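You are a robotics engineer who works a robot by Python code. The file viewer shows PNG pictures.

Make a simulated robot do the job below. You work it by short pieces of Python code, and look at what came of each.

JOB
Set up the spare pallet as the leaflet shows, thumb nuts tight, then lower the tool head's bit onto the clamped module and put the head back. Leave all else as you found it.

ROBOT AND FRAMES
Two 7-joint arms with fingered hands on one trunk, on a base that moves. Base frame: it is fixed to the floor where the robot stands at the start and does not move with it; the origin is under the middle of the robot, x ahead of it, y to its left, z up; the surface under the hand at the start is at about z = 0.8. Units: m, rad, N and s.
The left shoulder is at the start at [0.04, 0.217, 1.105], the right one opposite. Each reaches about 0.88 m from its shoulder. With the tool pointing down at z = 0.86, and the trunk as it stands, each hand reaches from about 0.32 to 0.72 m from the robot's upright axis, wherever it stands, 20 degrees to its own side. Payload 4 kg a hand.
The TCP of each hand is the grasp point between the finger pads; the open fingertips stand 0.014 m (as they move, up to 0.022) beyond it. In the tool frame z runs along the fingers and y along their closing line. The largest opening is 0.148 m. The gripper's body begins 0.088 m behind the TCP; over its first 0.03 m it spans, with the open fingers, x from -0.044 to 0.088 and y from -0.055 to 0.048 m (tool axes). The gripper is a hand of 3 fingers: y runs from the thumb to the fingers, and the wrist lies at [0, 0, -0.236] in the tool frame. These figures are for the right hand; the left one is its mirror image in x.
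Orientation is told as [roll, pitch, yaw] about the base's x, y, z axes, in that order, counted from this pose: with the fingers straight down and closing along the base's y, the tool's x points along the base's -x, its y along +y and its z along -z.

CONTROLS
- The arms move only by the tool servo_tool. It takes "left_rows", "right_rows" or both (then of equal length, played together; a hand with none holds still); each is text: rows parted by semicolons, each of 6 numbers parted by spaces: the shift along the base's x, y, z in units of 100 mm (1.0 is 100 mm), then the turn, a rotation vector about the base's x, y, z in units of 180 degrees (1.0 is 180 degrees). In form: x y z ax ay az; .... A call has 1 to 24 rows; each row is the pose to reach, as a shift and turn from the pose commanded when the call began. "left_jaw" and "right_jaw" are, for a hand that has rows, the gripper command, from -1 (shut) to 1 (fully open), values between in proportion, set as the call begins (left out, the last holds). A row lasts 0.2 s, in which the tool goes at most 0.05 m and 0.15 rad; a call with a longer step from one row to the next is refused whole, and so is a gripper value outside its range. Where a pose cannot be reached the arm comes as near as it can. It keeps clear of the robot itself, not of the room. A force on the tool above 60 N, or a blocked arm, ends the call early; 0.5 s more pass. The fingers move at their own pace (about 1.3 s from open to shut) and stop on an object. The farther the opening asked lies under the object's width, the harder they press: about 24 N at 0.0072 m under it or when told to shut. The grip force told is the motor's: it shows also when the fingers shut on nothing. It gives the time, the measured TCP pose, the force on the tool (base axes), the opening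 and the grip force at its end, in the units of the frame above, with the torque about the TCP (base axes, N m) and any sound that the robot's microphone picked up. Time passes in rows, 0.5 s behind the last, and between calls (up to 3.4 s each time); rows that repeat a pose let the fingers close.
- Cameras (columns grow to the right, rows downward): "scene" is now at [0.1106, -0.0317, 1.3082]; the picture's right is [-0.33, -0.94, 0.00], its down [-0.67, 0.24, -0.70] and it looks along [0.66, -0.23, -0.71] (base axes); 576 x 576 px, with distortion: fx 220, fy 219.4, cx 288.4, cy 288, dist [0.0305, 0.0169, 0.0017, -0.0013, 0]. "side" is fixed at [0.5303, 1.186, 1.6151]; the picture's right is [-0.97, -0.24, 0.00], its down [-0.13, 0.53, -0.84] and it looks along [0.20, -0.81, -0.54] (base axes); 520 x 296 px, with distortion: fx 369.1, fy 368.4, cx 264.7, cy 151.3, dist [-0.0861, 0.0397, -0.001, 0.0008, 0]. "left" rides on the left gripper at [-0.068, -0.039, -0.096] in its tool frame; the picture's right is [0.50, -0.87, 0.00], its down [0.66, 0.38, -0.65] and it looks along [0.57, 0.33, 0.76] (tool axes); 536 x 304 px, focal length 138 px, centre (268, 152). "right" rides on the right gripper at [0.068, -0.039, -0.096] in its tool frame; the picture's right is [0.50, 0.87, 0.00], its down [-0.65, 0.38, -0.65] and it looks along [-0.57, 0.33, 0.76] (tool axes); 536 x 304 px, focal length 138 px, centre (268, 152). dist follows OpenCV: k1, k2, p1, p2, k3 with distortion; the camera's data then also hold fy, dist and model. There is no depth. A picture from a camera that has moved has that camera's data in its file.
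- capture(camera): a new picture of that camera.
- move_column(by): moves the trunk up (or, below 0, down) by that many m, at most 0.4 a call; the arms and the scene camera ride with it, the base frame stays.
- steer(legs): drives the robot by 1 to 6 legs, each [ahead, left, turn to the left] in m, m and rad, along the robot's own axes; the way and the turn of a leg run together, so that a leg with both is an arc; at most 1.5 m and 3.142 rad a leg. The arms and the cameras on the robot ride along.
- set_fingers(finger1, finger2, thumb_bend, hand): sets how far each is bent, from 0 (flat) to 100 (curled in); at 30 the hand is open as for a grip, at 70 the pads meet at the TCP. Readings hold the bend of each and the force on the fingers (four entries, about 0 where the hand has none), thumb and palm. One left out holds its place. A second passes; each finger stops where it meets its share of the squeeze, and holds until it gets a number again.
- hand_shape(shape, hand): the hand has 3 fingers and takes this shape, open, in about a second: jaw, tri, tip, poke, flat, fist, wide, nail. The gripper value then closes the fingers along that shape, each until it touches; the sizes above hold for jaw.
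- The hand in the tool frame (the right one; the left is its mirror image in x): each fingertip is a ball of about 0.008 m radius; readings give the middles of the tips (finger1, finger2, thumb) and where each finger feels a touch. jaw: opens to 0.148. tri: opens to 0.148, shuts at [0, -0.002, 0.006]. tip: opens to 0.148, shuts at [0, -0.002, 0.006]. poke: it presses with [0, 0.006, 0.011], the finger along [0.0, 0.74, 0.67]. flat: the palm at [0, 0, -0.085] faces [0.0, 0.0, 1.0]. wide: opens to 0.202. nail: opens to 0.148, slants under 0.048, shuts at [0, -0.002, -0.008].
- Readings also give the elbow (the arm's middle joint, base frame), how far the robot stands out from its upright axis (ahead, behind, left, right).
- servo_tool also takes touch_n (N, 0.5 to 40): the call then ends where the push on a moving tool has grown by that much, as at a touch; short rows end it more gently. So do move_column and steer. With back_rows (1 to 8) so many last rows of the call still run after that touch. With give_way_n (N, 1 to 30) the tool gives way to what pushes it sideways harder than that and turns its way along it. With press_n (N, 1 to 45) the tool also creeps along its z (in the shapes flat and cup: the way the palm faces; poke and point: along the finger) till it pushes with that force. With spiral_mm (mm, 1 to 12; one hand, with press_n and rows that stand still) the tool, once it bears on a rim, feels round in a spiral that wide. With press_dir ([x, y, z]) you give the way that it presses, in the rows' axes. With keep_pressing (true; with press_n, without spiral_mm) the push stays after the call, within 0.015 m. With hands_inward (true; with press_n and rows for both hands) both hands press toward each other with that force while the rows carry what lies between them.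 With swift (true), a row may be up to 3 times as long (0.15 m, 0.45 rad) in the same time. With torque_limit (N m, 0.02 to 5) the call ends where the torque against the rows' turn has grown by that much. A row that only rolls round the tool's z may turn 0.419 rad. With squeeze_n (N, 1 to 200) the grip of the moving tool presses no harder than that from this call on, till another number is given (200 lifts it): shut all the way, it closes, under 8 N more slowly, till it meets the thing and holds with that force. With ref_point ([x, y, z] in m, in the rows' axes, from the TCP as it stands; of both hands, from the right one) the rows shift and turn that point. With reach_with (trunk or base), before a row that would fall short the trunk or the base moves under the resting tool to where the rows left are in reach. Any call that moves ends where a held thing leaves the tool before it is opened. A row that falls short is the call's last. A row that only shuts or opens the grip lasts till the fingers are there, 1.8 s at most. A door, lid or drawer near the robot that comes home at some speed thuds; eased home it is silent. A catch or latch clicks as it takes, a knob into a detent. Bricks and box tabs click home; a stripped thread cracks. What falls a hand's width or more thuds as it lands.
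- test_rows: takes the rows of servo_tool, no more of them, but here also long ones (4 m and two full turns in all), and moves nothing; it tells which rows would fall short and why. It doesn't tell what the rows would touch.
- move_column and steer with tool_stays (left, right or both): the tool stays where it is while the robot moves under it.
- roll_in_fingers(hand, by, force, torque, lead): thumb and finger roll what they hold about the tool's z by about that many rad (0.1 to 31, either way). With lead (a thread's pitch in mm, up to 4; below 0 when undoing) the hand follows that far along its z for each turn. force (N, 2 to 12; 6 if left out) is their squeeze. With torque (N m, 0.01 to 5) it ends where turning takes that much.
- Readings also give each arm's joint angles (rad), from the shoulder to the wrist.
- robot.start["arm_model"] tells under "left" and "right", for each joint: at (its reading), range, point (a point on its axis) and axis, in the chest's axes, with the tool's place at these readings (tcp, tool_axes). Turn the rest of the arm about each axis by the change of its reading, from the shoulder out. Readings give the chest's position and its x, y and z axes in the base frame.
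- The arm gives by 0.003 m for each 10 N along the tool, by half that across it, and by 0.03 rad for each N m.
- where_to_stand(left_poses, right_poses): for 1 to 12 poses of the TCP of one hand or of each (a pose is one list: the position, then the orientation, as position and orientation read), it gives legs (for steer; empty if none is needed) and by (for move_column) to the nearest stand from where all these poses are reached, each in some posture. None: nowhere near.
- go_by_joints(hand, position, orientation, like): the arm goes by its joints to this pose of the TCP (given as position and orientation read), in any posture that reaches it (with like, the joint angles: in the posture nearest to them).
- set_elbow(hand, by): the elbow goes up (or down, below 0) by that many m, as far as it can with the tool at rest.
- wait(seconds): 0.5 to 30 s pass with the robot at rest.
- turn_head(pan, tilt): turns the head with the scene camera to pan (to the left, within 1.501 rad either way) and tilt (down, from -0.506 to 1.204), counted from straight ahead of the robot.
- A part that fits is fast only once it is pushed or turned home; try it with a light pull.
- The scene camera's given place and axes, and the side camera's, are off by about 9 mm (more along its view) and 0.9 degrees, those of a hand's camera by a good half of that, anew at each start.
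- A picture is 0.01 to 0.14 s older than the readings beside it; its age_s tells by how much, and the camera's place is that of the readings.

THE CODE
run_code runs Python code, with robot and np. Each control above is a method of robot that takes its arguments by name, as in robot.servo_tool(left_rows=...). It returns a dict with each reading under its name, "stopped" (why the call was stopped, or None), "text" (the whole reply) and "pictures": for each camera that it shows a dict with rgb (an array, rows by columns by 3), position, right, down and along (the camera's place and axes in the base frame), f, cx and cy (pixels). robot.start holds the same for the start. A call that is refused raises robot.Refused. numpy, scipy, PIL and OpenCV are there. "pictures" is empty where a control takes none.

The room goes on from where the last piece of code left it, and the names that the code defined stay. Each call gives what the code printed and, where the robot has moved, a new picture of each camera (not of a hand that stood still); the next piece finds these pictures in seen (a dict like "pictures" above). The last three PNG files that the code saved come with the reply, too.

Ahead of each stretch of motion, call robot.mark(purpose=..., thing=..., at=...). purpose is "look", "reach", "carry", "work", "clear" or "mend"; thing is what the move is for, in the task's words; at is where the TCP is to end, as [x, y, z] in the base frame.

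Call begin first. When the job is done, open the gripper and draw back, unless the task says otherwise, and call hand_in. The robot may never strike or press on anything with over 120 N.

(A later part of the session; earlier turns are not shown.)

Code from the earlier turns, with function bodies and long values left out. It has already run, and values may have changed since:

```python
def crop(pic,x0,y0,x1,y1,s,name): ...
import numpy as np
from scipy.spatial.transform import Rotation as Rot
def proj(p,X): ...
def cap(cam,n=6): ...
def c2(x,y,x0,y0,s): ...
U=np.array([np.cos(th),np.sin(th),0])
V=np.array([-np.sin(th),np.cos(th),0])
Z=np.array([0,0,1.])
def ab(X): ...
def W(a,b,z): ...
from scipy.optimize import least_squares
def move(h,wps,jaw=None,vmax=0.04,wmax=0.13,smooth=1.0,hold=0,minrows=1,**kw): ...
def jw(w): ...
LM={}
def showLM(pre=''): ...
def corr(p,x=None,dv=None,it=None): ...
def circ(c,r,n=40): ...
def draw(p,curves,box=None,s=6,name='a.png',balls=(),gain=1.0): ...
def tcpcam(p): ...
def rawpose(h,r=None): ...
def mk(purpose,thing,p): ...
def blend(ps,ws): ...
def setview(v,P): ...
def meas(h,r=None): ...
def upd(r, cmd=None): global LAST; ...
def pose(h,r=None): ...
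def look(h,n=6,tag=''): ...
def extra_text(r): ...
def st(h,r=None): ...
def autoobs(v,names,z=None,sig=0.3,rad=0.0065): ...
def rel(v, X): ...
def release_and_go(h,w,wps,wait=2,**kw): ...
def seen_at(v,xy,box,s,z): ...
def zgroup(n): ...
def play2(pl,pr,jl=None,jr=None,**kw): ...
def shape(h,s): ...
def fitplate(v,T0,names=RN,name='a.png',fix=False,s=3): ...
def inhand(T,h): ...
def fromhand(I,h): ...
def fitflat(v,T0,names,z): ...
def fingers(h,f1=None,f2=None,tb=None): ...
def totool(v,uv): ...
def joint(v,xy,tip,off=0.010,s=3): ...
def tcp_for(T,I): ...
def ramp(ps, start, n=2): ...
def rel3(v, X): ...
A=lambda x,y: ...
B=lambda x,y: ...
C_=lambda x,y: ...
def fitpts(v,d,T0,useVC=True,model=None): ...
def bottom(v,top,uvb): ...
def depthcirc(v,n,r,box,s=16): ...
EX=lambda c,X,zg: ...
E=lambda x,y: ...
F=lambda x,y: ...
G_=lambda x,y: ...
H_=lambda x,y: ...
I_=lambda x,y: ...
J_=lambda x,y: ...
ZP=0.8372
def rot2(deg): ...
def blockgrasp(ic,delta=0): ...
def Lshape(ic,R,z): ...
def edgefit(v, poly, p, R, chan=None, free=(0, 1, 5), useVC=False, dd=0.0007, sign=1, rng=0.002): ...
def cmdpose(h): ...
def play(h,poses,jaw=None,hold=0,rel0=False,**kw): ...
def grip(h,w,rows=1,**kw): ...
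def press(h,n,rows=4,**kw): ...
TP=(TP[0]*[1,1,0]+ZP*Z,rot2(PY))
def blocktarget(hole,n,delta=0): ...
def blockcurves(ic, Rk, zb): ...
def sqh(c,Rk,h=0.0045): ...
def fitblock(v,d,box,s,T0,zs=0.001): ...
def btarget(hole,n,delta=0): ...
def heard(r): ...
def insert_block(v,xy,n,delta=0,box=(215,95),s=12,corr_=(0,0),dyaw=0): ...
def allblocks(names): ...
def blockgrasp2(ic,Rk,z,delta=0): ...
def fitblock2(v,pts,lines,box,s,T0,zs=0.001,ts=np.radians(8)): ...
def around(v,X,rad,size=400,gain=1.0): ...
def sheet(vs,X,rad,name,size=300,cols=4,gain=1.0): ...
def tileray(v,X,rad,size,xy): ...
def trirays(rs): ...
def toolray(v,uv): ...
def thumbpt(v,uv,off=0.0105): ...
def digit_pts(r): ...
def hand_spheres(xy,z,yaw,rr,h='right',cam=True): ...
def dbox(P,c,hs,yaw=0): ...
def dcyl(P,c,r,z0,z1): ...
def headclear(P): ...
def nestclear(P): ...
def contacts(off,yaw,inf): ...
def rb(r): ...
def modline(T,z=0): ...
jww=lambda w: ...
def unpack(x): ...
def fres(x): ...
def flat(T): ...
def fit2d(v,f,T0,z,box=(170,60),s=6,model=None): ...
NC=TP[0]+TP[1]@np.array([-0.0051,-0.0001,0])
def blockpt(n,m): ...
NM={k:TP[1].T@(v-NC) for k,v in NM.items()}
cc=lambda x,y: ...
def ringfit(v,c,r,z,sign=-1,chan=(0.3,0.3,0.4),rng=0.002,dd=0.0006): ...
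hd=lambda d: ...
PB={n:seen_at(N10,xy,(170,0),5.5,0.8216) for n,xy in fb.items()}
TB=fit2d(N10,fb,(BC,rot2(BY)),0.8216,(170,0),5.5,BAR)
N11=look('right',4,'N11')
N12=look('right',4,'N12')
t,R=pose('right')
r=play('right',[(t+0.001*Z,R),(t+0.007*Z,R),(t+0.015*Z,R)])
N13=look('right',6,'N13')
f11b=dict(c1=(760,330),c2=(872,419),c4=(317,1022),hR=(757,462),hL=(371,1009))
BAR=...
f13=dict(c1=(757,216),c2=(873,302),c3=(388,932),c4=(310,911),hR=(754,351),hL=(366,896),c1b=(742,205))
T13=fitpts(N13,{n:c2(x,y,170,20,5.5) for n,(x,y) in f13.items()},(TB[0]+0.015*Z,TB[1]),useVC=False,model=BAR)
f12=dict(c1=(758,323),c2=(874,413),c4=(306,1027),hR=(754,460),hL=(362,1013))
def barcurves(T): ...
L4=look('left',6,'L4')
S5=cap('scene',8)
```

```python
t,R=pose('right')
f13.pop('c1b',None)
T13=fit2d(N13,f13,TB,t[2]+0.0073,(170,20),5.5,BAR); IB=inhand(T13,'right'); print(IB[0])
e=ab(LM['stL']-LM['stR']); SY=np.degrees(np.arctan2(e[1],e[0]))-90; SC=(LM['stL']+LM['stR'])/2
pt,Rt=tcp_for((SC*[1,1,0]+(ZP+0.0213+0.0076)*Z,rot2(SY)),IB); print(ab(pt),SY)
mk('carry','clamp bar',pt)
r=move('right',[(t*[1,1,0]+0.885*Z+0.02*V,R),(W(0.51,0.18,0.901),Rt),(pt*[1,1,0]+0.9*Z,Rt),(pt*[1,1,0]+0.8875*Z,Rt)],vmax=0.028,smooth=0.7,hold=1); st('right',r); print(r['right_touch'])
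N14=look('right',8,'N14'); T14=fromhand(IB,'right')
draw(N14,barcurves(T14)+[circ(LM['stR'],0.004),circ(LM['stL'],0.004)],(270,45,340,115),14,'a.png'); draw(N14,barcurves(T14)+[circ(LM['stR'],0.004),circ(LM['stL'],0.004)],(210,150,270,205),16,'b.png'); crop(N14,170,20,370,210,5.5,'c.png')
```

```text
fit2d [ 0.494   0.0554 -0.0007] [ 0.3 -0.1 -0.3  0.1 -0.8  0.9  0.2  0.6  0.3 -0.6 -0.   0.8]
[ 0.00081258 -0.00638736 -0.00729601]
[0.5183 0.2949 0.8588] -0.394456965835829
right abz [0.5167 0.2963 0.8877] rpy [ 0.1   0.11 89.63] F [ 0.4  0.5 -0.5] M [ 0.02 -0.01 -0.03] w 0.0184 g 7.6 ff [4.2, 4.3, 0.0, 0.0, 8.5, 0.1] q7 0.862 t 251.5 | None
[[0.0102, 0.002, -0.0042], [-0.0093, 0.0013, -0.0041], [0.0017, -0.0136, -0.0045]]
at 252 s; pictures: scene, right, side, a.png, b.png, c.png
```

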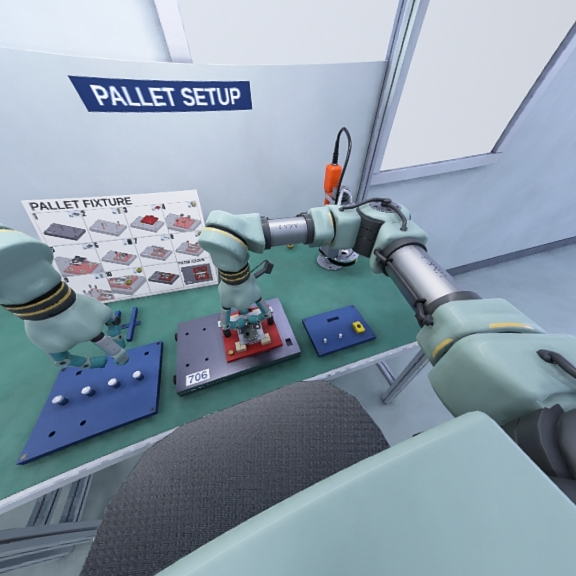

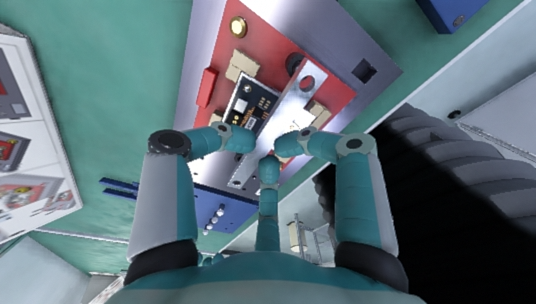

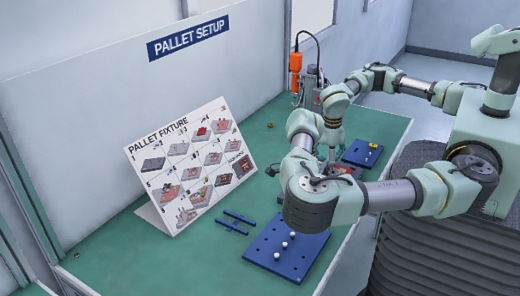

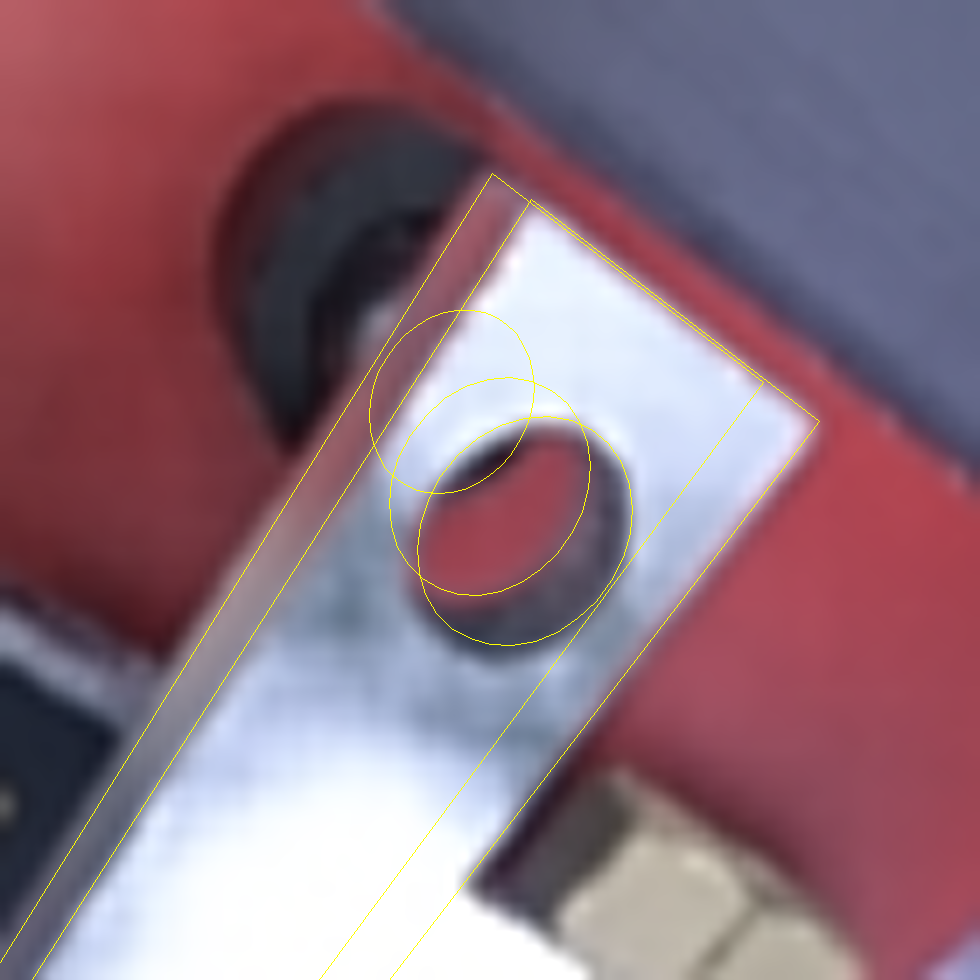

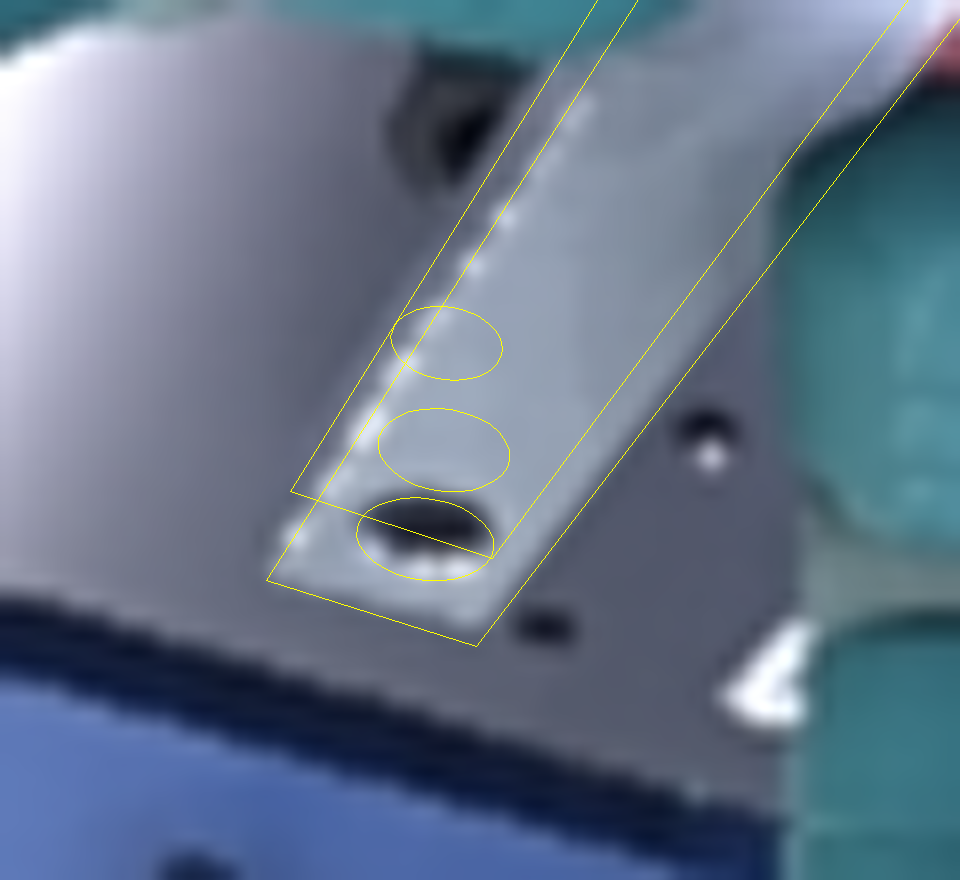

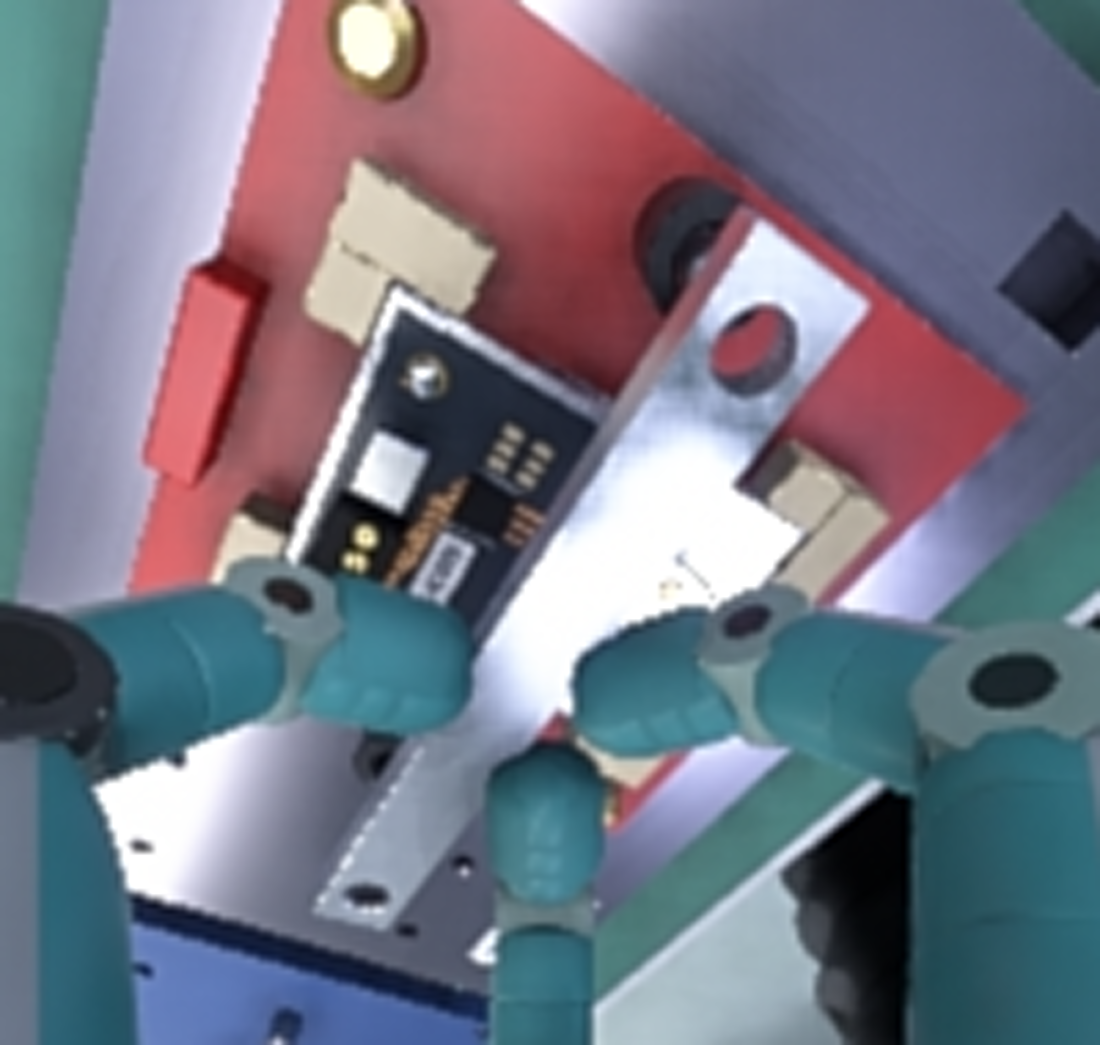

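```python
for k,(n,m) in {'BRo':('RBR',[.011,-.011,0]),'BRe2':('RBR',[-.0118,-.011,0]),'BRe1':('RBR',[.011,.0118,0])}.items(): NM[k]=TP[1].T@(blockpt(n,m)-NC)
NM['HBL']=TP[1].T@(LM['HBL']-NC)
for k in ['Dq1','Dq2','Dq3','Dq4']: NM[k]=TP[1].T@(LM[k]-NC)
q=corr(N14,None,np.zeros(6))
for k,v in NM.items(): print(k,((proj(q,NC+TP[1]@v)[0]-[170,20]+.5)*5.5-.5).round(),end=' ')
cc=lambda x,y: c2(x,y,170,20,5.5)
d={'Rc3':cc(1030,404),'BRo':cc(358,158),'BRe2':cc(497,255),'BRe1':cc(303,305),'FRo':cc(890,518),'HFR':cc(463,865),'HFL':cc(407,931),'HBR':cc(178,760),'HBL':cc(141,846)}
print(); Tn=fitpts(N14,d,(NC,TP[1]),useVC=False,model=NM)
def fit4(v,d,T0,model):
    q=corr(v,None,np.zeros(6)); uv=np.array(list(d.values())); M=np.array([model[n] for n in d])
    def T(x): return T0[0]+x[:3],Rot.from_rotvec(x[3:]).as_matrix()@T0[1]
    g=lambda x:np.r_[(proj(q,T(x)[0]+M@T(x)[1].T)-uv).ravel()/0.5,x[3:5]/0.003,x[2]/0.001]
    so=least_squares(g,np.zeros(6),x_scale=0.001); print('fit4',(ab(so.x[:3])*1000).round(1),np.degrees(ab(so.x[3:])).round(2),(so.fun[:-3]*0.5).round(1)); return T(so.x)
Tn=fit4(N14,d,(NC,TP[1]),NM)
sR,sL=[Tn[0]+Tn[1]@NM[k] for k in ['stR','stL']]
hR=seen_at(N14,(519,538),(270,45),14,T14[0][2]); hL=seen_at(N14,(426,540),(210,150),16,T14[0][2])
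print('R stud-hole',(ab(sR-hR)*1000).round(1),'L',(ab(sL-hL)*1000).round(1))
sp=lambda s: circ(s*[1,1,0]+(ZP+0.0213+Tn[0][2]-NC[2])*Z,0.00875)
draw(N14,[sp(sR),circ(sR,0.004),circ(sR-0.014*Z,0.004)],(270,45,340,115),14,'a.png',gain=1.4); draw(N14,[sp(sL),circ(sL,0.004)],(210,140,270,195),16,'b.png',gain=1.4)
```

```text
FRi [805. 536.] FRo [887. 517.] FRe1 [798. 458.] FRi1 [758. 507.] FRe2 [804. 605.] FLo [635. 787.] Rc2 [ 326. -151.] Rc3 [1028.  406.] stR [727. 296.] stL [373. 833.] HFL [405. 932.] HFR [461. 864.] HBR [170. 759.] BLo [207. 600.] BLe1 [313. 646.] BLe2 [239. 511.] Rc4 [116. 628.] Rc1 [615. 833.] FLe2 [559. 753.] BRe1 [306. 316.] BRo [358. 166.] BRe2 [496. 258.] HBL [138. 847.] Dq1 [1064.  205.] Dq2 [996. 286.] Dq3 [1073.  351.] Dq4 [1141.  276.] 
fit [0.5192 0.2935 0.8369] rpy [ 0.13  1.1  -0.4 ] res 0.95
fit4 [ 0.1 -0.7  0.1] [-0.02  0.13  0.11] [ 0.4 -0.4  0.   0.5 -0.1 -0.4  0.6  1.2  0.1 -0.7 -0.1 -0.4 -0.   0.1 -1.2 -0.4 -0.3 -0. ]
R stud-hole [  1.6  -2.4 -15.6] L [  1.8  -1.8 -15.8]
at 252 s; pictures: a.png, b.png
```

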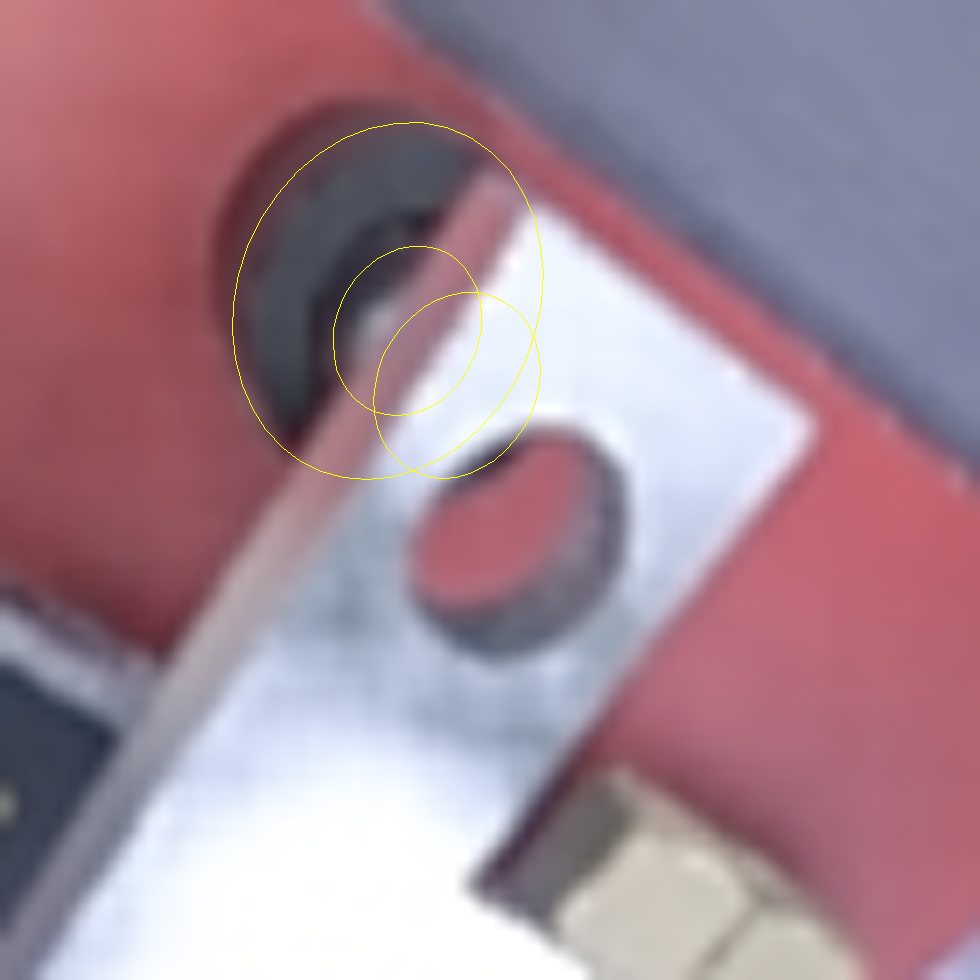

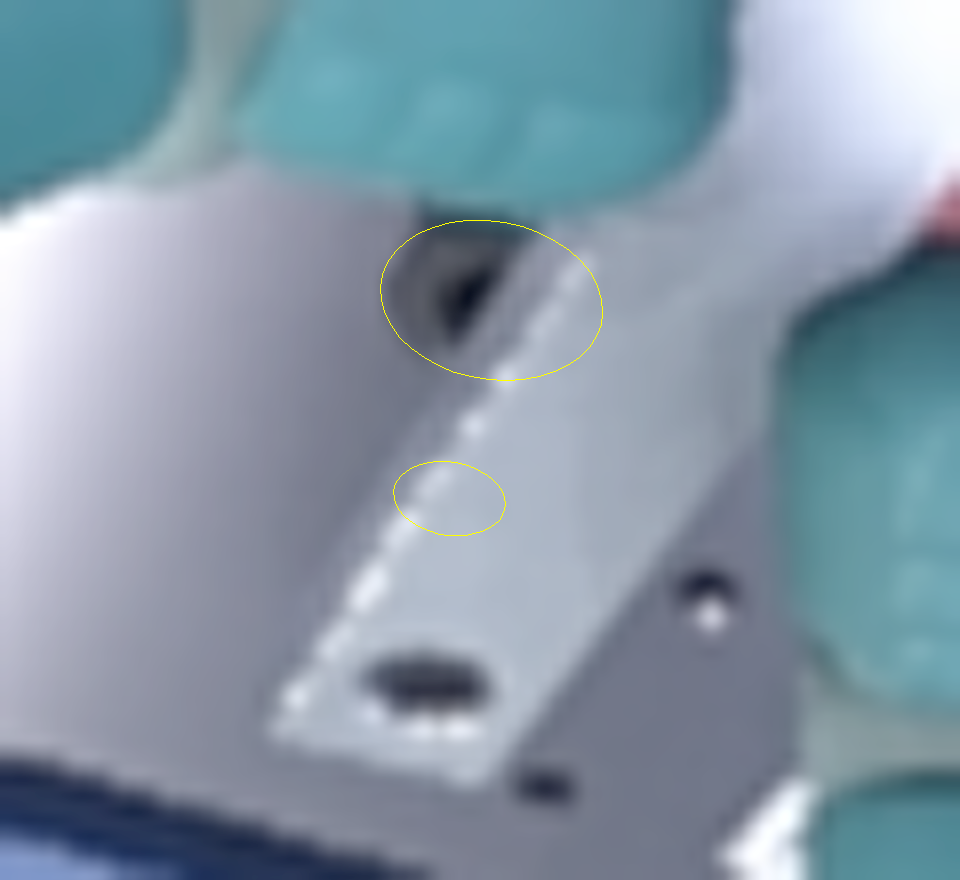

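```python
t,R=pose('right'); p0=t+0.0016*U-0.0021*V
r=move('right',[(p0*[1,1,0]+0.8812*Z,R)],vmax=0.004,touch_n=2); st('right',r)
N15=look('right',8,'N15'); T15b=fromhand(IB,'right')
draw(N15,[circ(sR,0.004)],(270,45,340,115),14,'a.png'); crop(N15,270,45,340,115,14,'b.png')
```

```text
right abz [0.5187 0.2936 0.8812] rpy [ 0.09  0.11 89.62] F [-0.1 -0.2  0.3] M [0.01 0.01 0.  ] w 0.0185 g 8.0 ff [3.7, 3.6, 0.1, 0.0, 7.3, 0.0] q7 0.857 t 252.7 | None
at 253 s; pictures: scene, right, side, a.png, b.png
```

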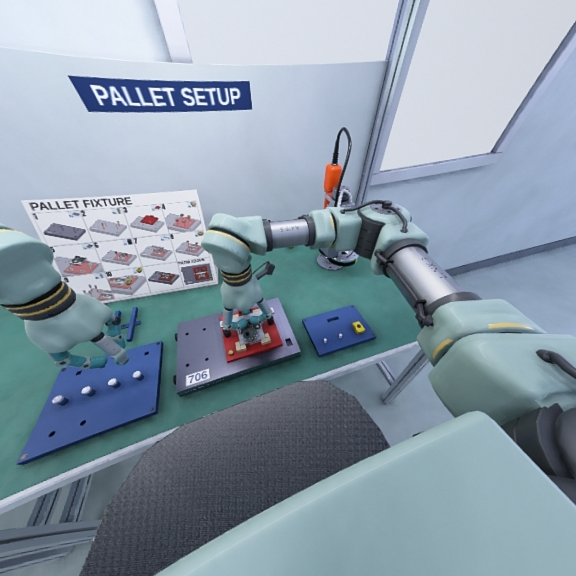

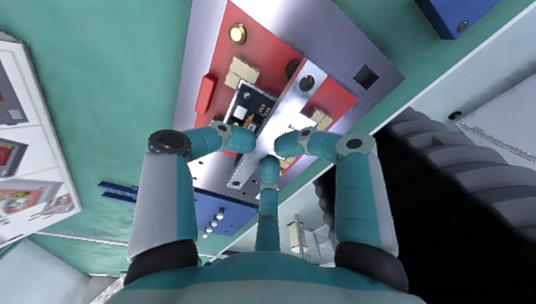

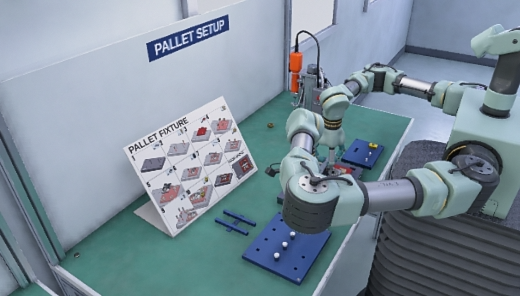

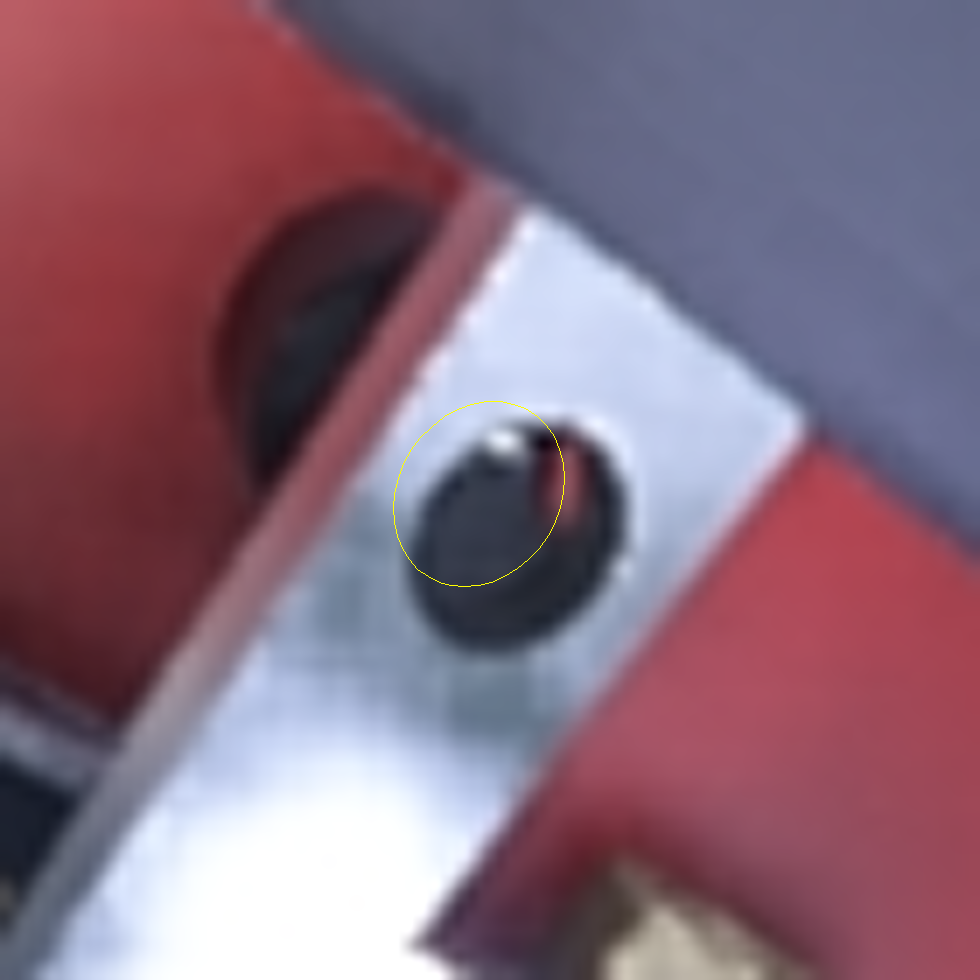

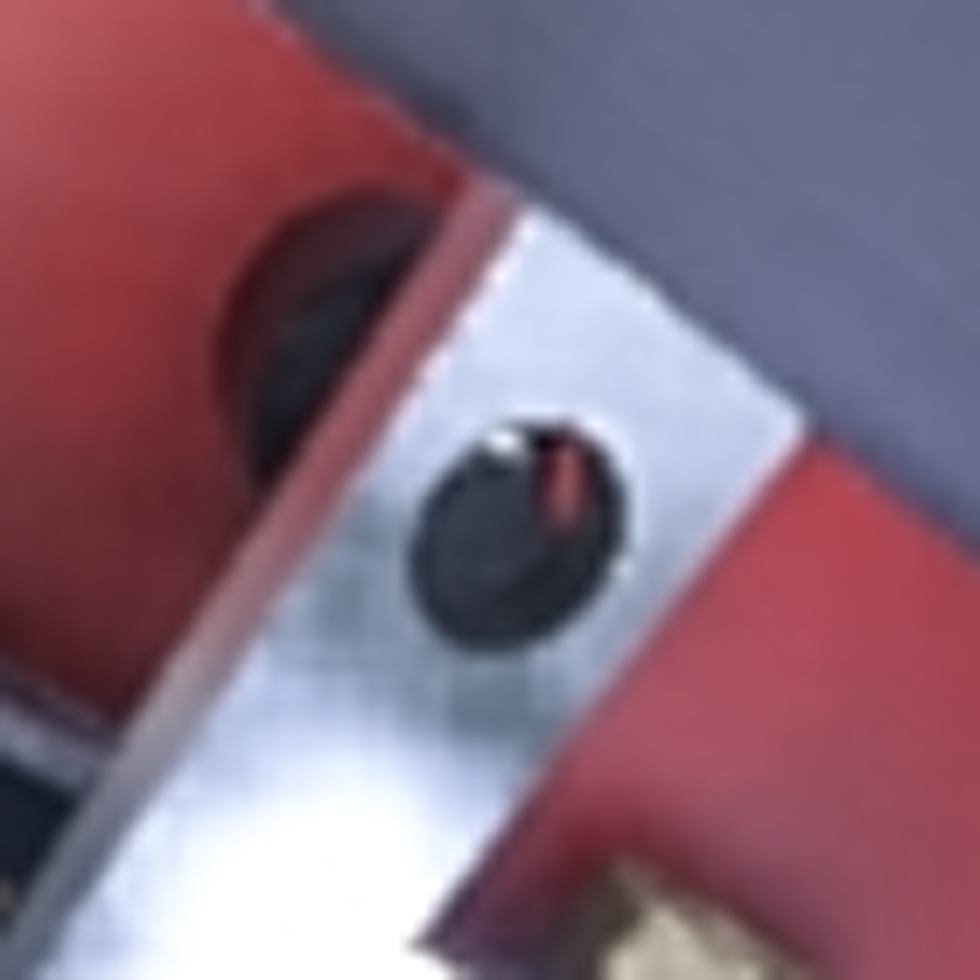

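```python
t,R=pose('right'); p0=t+0.0007*V
r=move('right',[(p0*[1,1,0]+0.8805*Z,R),(p0*[1,1,0]+0.873*Z,R)],vmax=0.002,touch_n=1.5,smooth=0.2); st('right',r); print(r['right_touch'])
N16=look('right',6,'N16'); crop(N16,170,20,370,210,5.5,'a.png')
```

```text
right abz [0.5198 0.2944 0.8763] rpy [ 0.09  0.18 89.64] F [0.7 0.3 0.6] M [ 0.04 -0.01  0.  ] w 0.0184 g 8.2 ff [4.3, 3.3, 0.1, 0.0, 7.1, 0.1] q7 0.862 t 254.5 | stopped in row 6 (right hand): the force on the tool changed by as much as was asked; the commanded pose now lies on the row's line, as far along as the tool got
  >> stopped in row 6 (right hand): the force on the tool changed by as much as was asked; the commanded pose now lies on the row's line, as far along as the tool got
[[0.008, 0.0023, -0.0048], [-0.0072, 0.0017, -0.0029], [0.0011, -0.0133, -0.0067]]
at 254 s; pictures: scene, right, side, a.png
```

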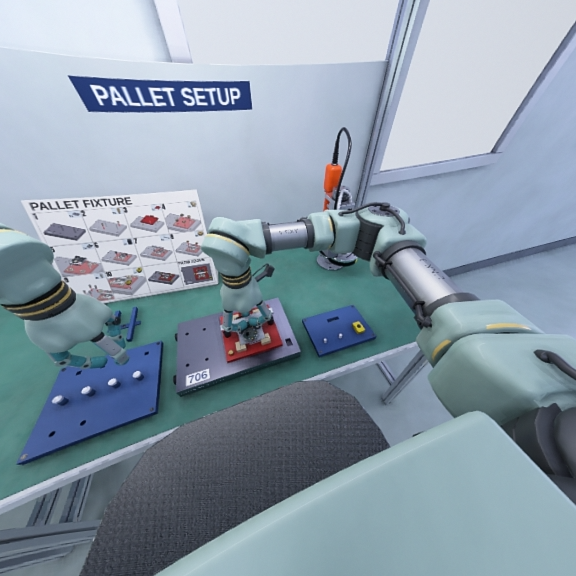

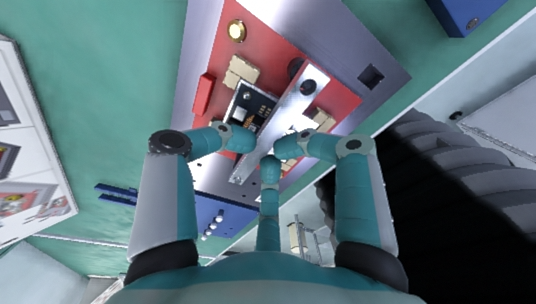

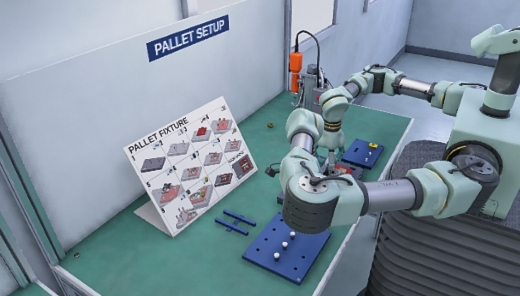

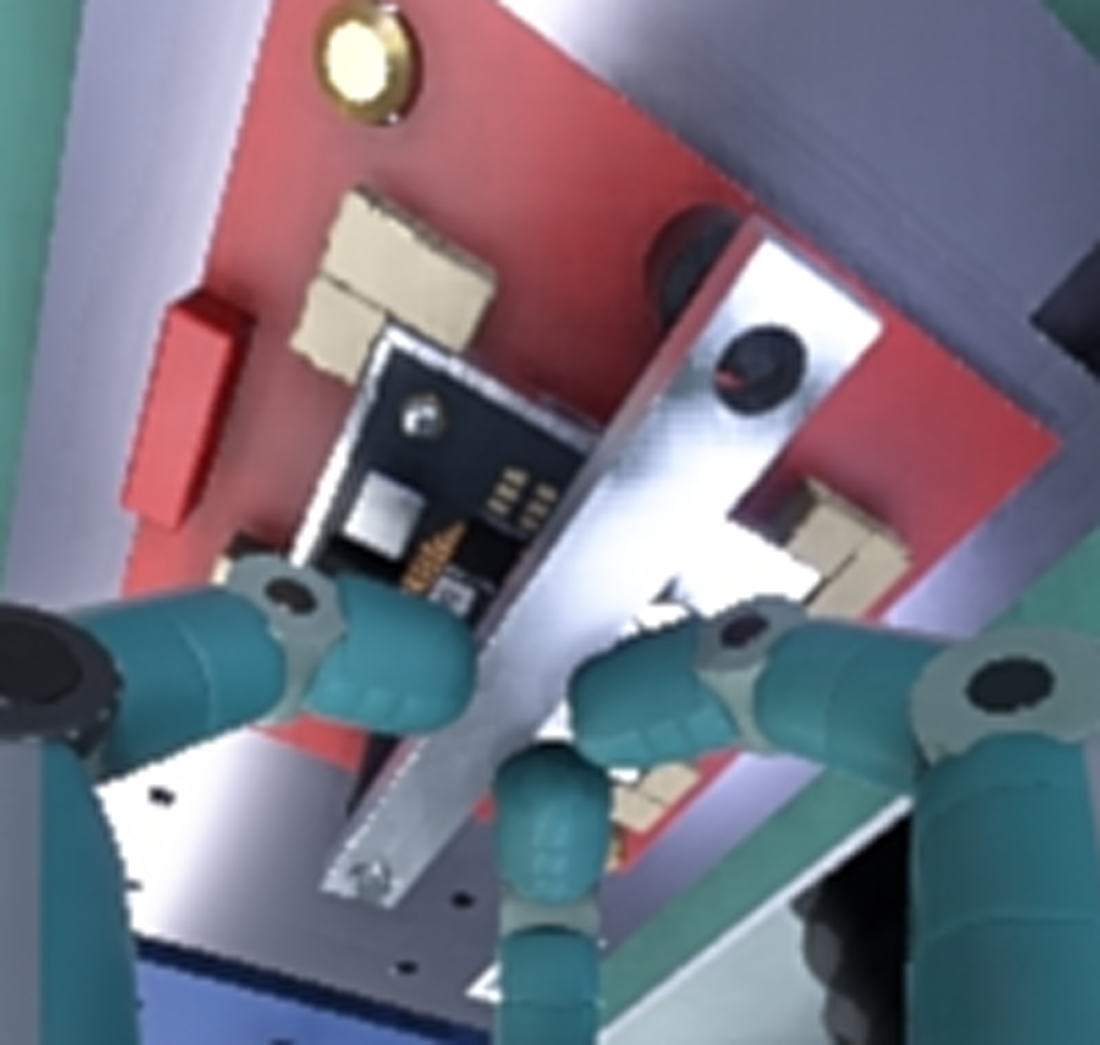

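```python
f16=dict(c1=(768,237),c2=(885,325),c3=(393,909),c4=(319,889),hR=(761,368),hL=(371,876),c1b=(756,215))
T16=fitpts(N16,{n:c2(x,y,170,20,5.5) for n,(x,y) in f16.items()},fromhand(IB,'right'),useVC=False,model=BAR)
d={'Rc3':cc(1063,441),'BRo':cc(356,190),'BRe2':cc(497,289),'BRe1':cc(289,343),'FRo':cc(911,557),'HFR':cc(461,900),'HFL':cc(405,967),'HBR':cc(161,796)}
Tn=fit4(N16,d,(NC,TP[1]),NM); sR,sL=[Tn[0]+Tn[1]@NM[k] for k in ['stR','stL']]
for n,s in [('hR',sR),('hL',sL)]: print(n,'stud - hole bottom',(ab(s-(T16[0]+T16[1]@(BAR[n]-[0,0,0.0076])))*1000).round(1))
draw(N16,barcurves(T16)+[circ(sR,0.004)],(285,60,335,110),20,'a.png',gain=1.8); draw(N16,[],(285,60,335,110),20,'b.png',gain=2.0); draw(N16,[circ(sL,0.004)],(215,155,260,195),22,'c.png',gain=1.2)
```

```text
fit [0.5258 0.2942 0.883 ] rpy [-5.73 -1.61  0.08] res 0.51
fit4 [ 1.4 -0.8  0.8] [ 0.03  0.08 -0.04] [-0.2 -0.3 -1.   0.1  0.3 -0.4  1.2  0.9  0.3 -0.1 -0.1 -0.2 -0.3 -0.2 -0.4 -0.2]
hR stud - hole bottom [-0.2 -0.5 -1.2]
hL stud - hole bottom [ 0.5  0.1 10.4]
at 254 s; pictures: a.png, b.png, c.png
```

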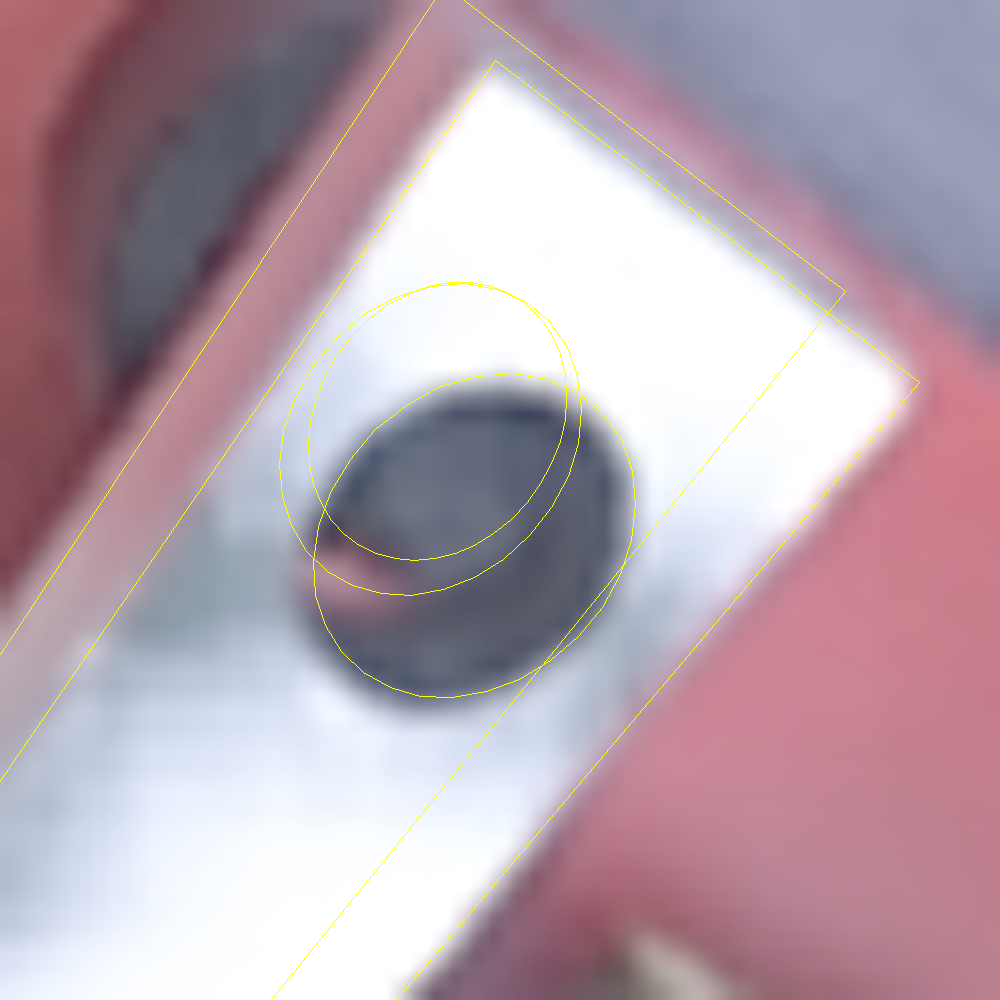

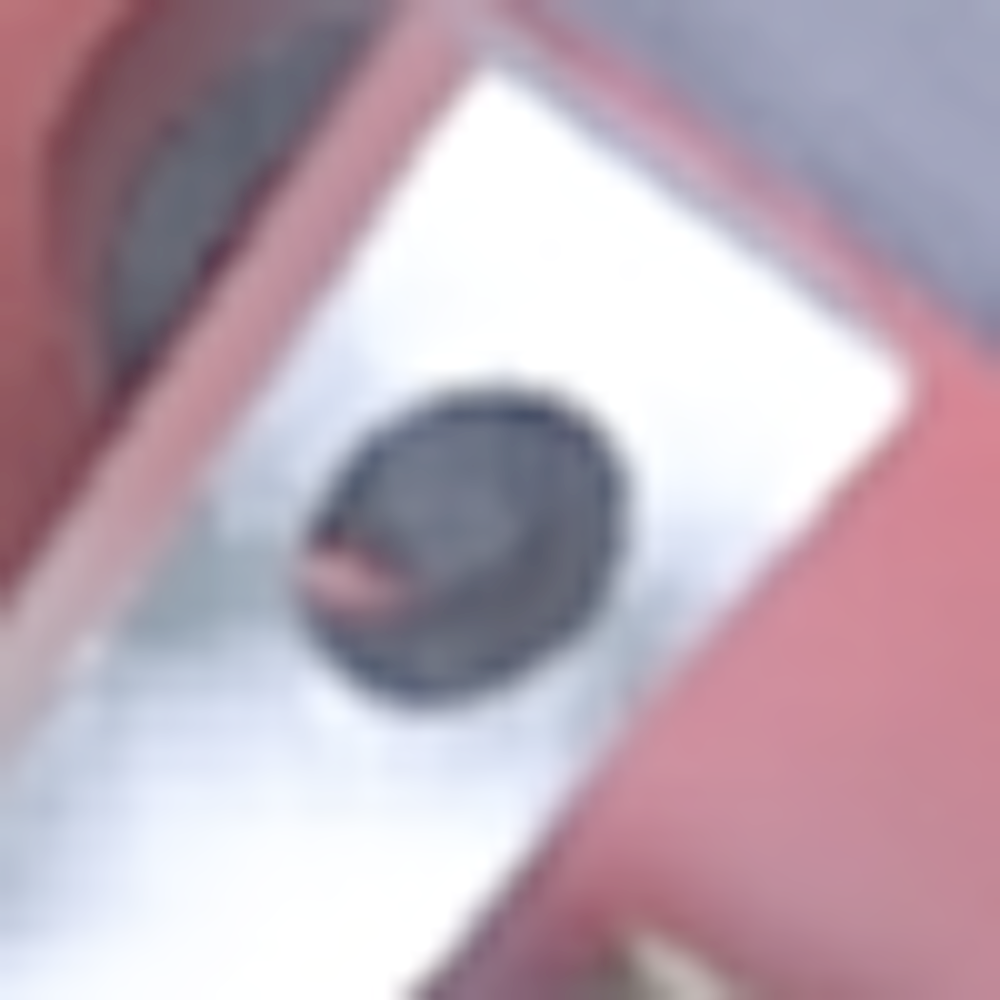

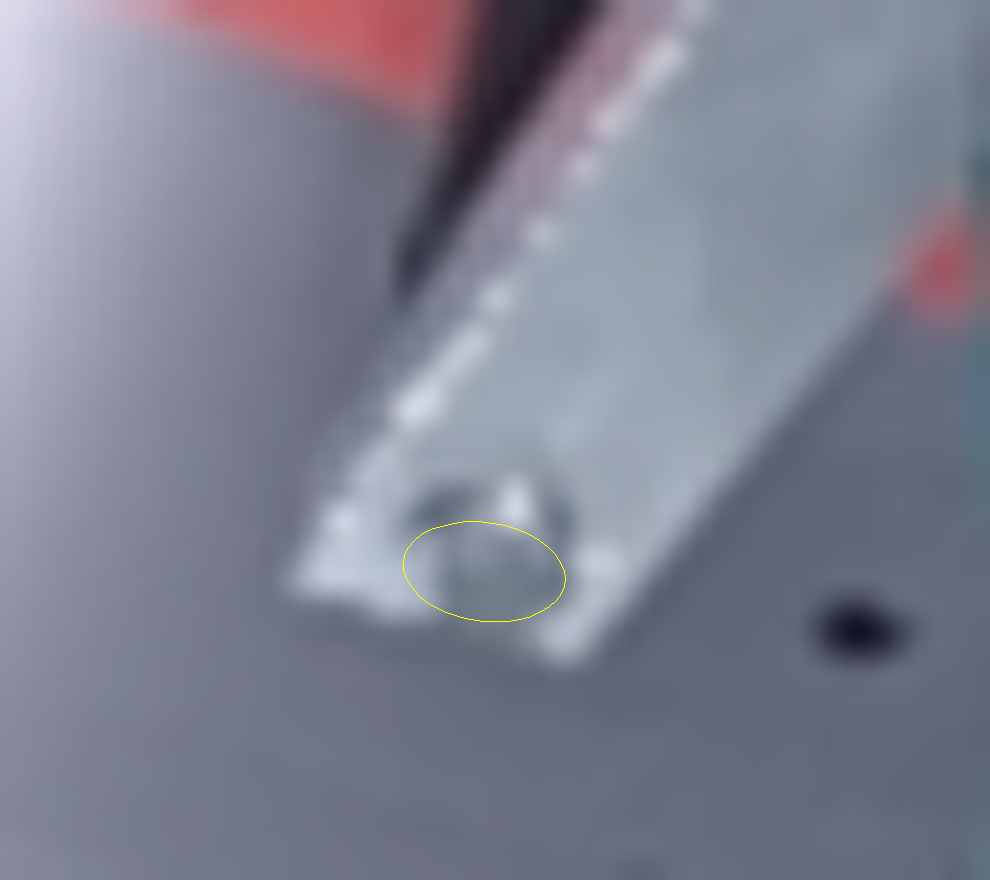

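```python
t,R=pose('right'); piv=T16[0]+T16[1]@(BAR['hR']-[0,0,0.0076])
def rotabout(piv,rv,t,R): D=Rot.from_rotvec(rv).as_matrix(); return piv+D@(t-piv),D@R
mk('mend','clamp bar',t+0.003*Z)
ps=[]
for k in (0.35,0.7,1):
    p_,R_=rotabout(piv,U*np.radians(3.6*k),t,R); ps.append((p_-0.0008*k*V,R_))
r=play('right',ps,rel0=True); st('right',r); print(r['right_touch'])
N17=look('right',8,'N17'); crop(N17,170,20,370,210,5.5,'a.png'); draw(N17,[],(285,60,335,110),20,'b.png',gain=2.0)
```

```text
right abz [0.52   0.2936 0.8797] rpy [ 0.06 -3.46 89.55] F [-1.2  1.  -0.4] M [ 0.01 -0.01  0.05] w 0.0182 g 8.2 ff [3.0, 3.6, 0.1, 0.0, 7.3, 0.0] q7 0.871 t 255.7 | None
[[0.008, 0.0007, -0.0041], [-0.0081, 0.001, -0.0033], [-0.0001, -0.0157, -0.0018]]
at 256 s; pictures: scene, right, side, a.png, b.png
```

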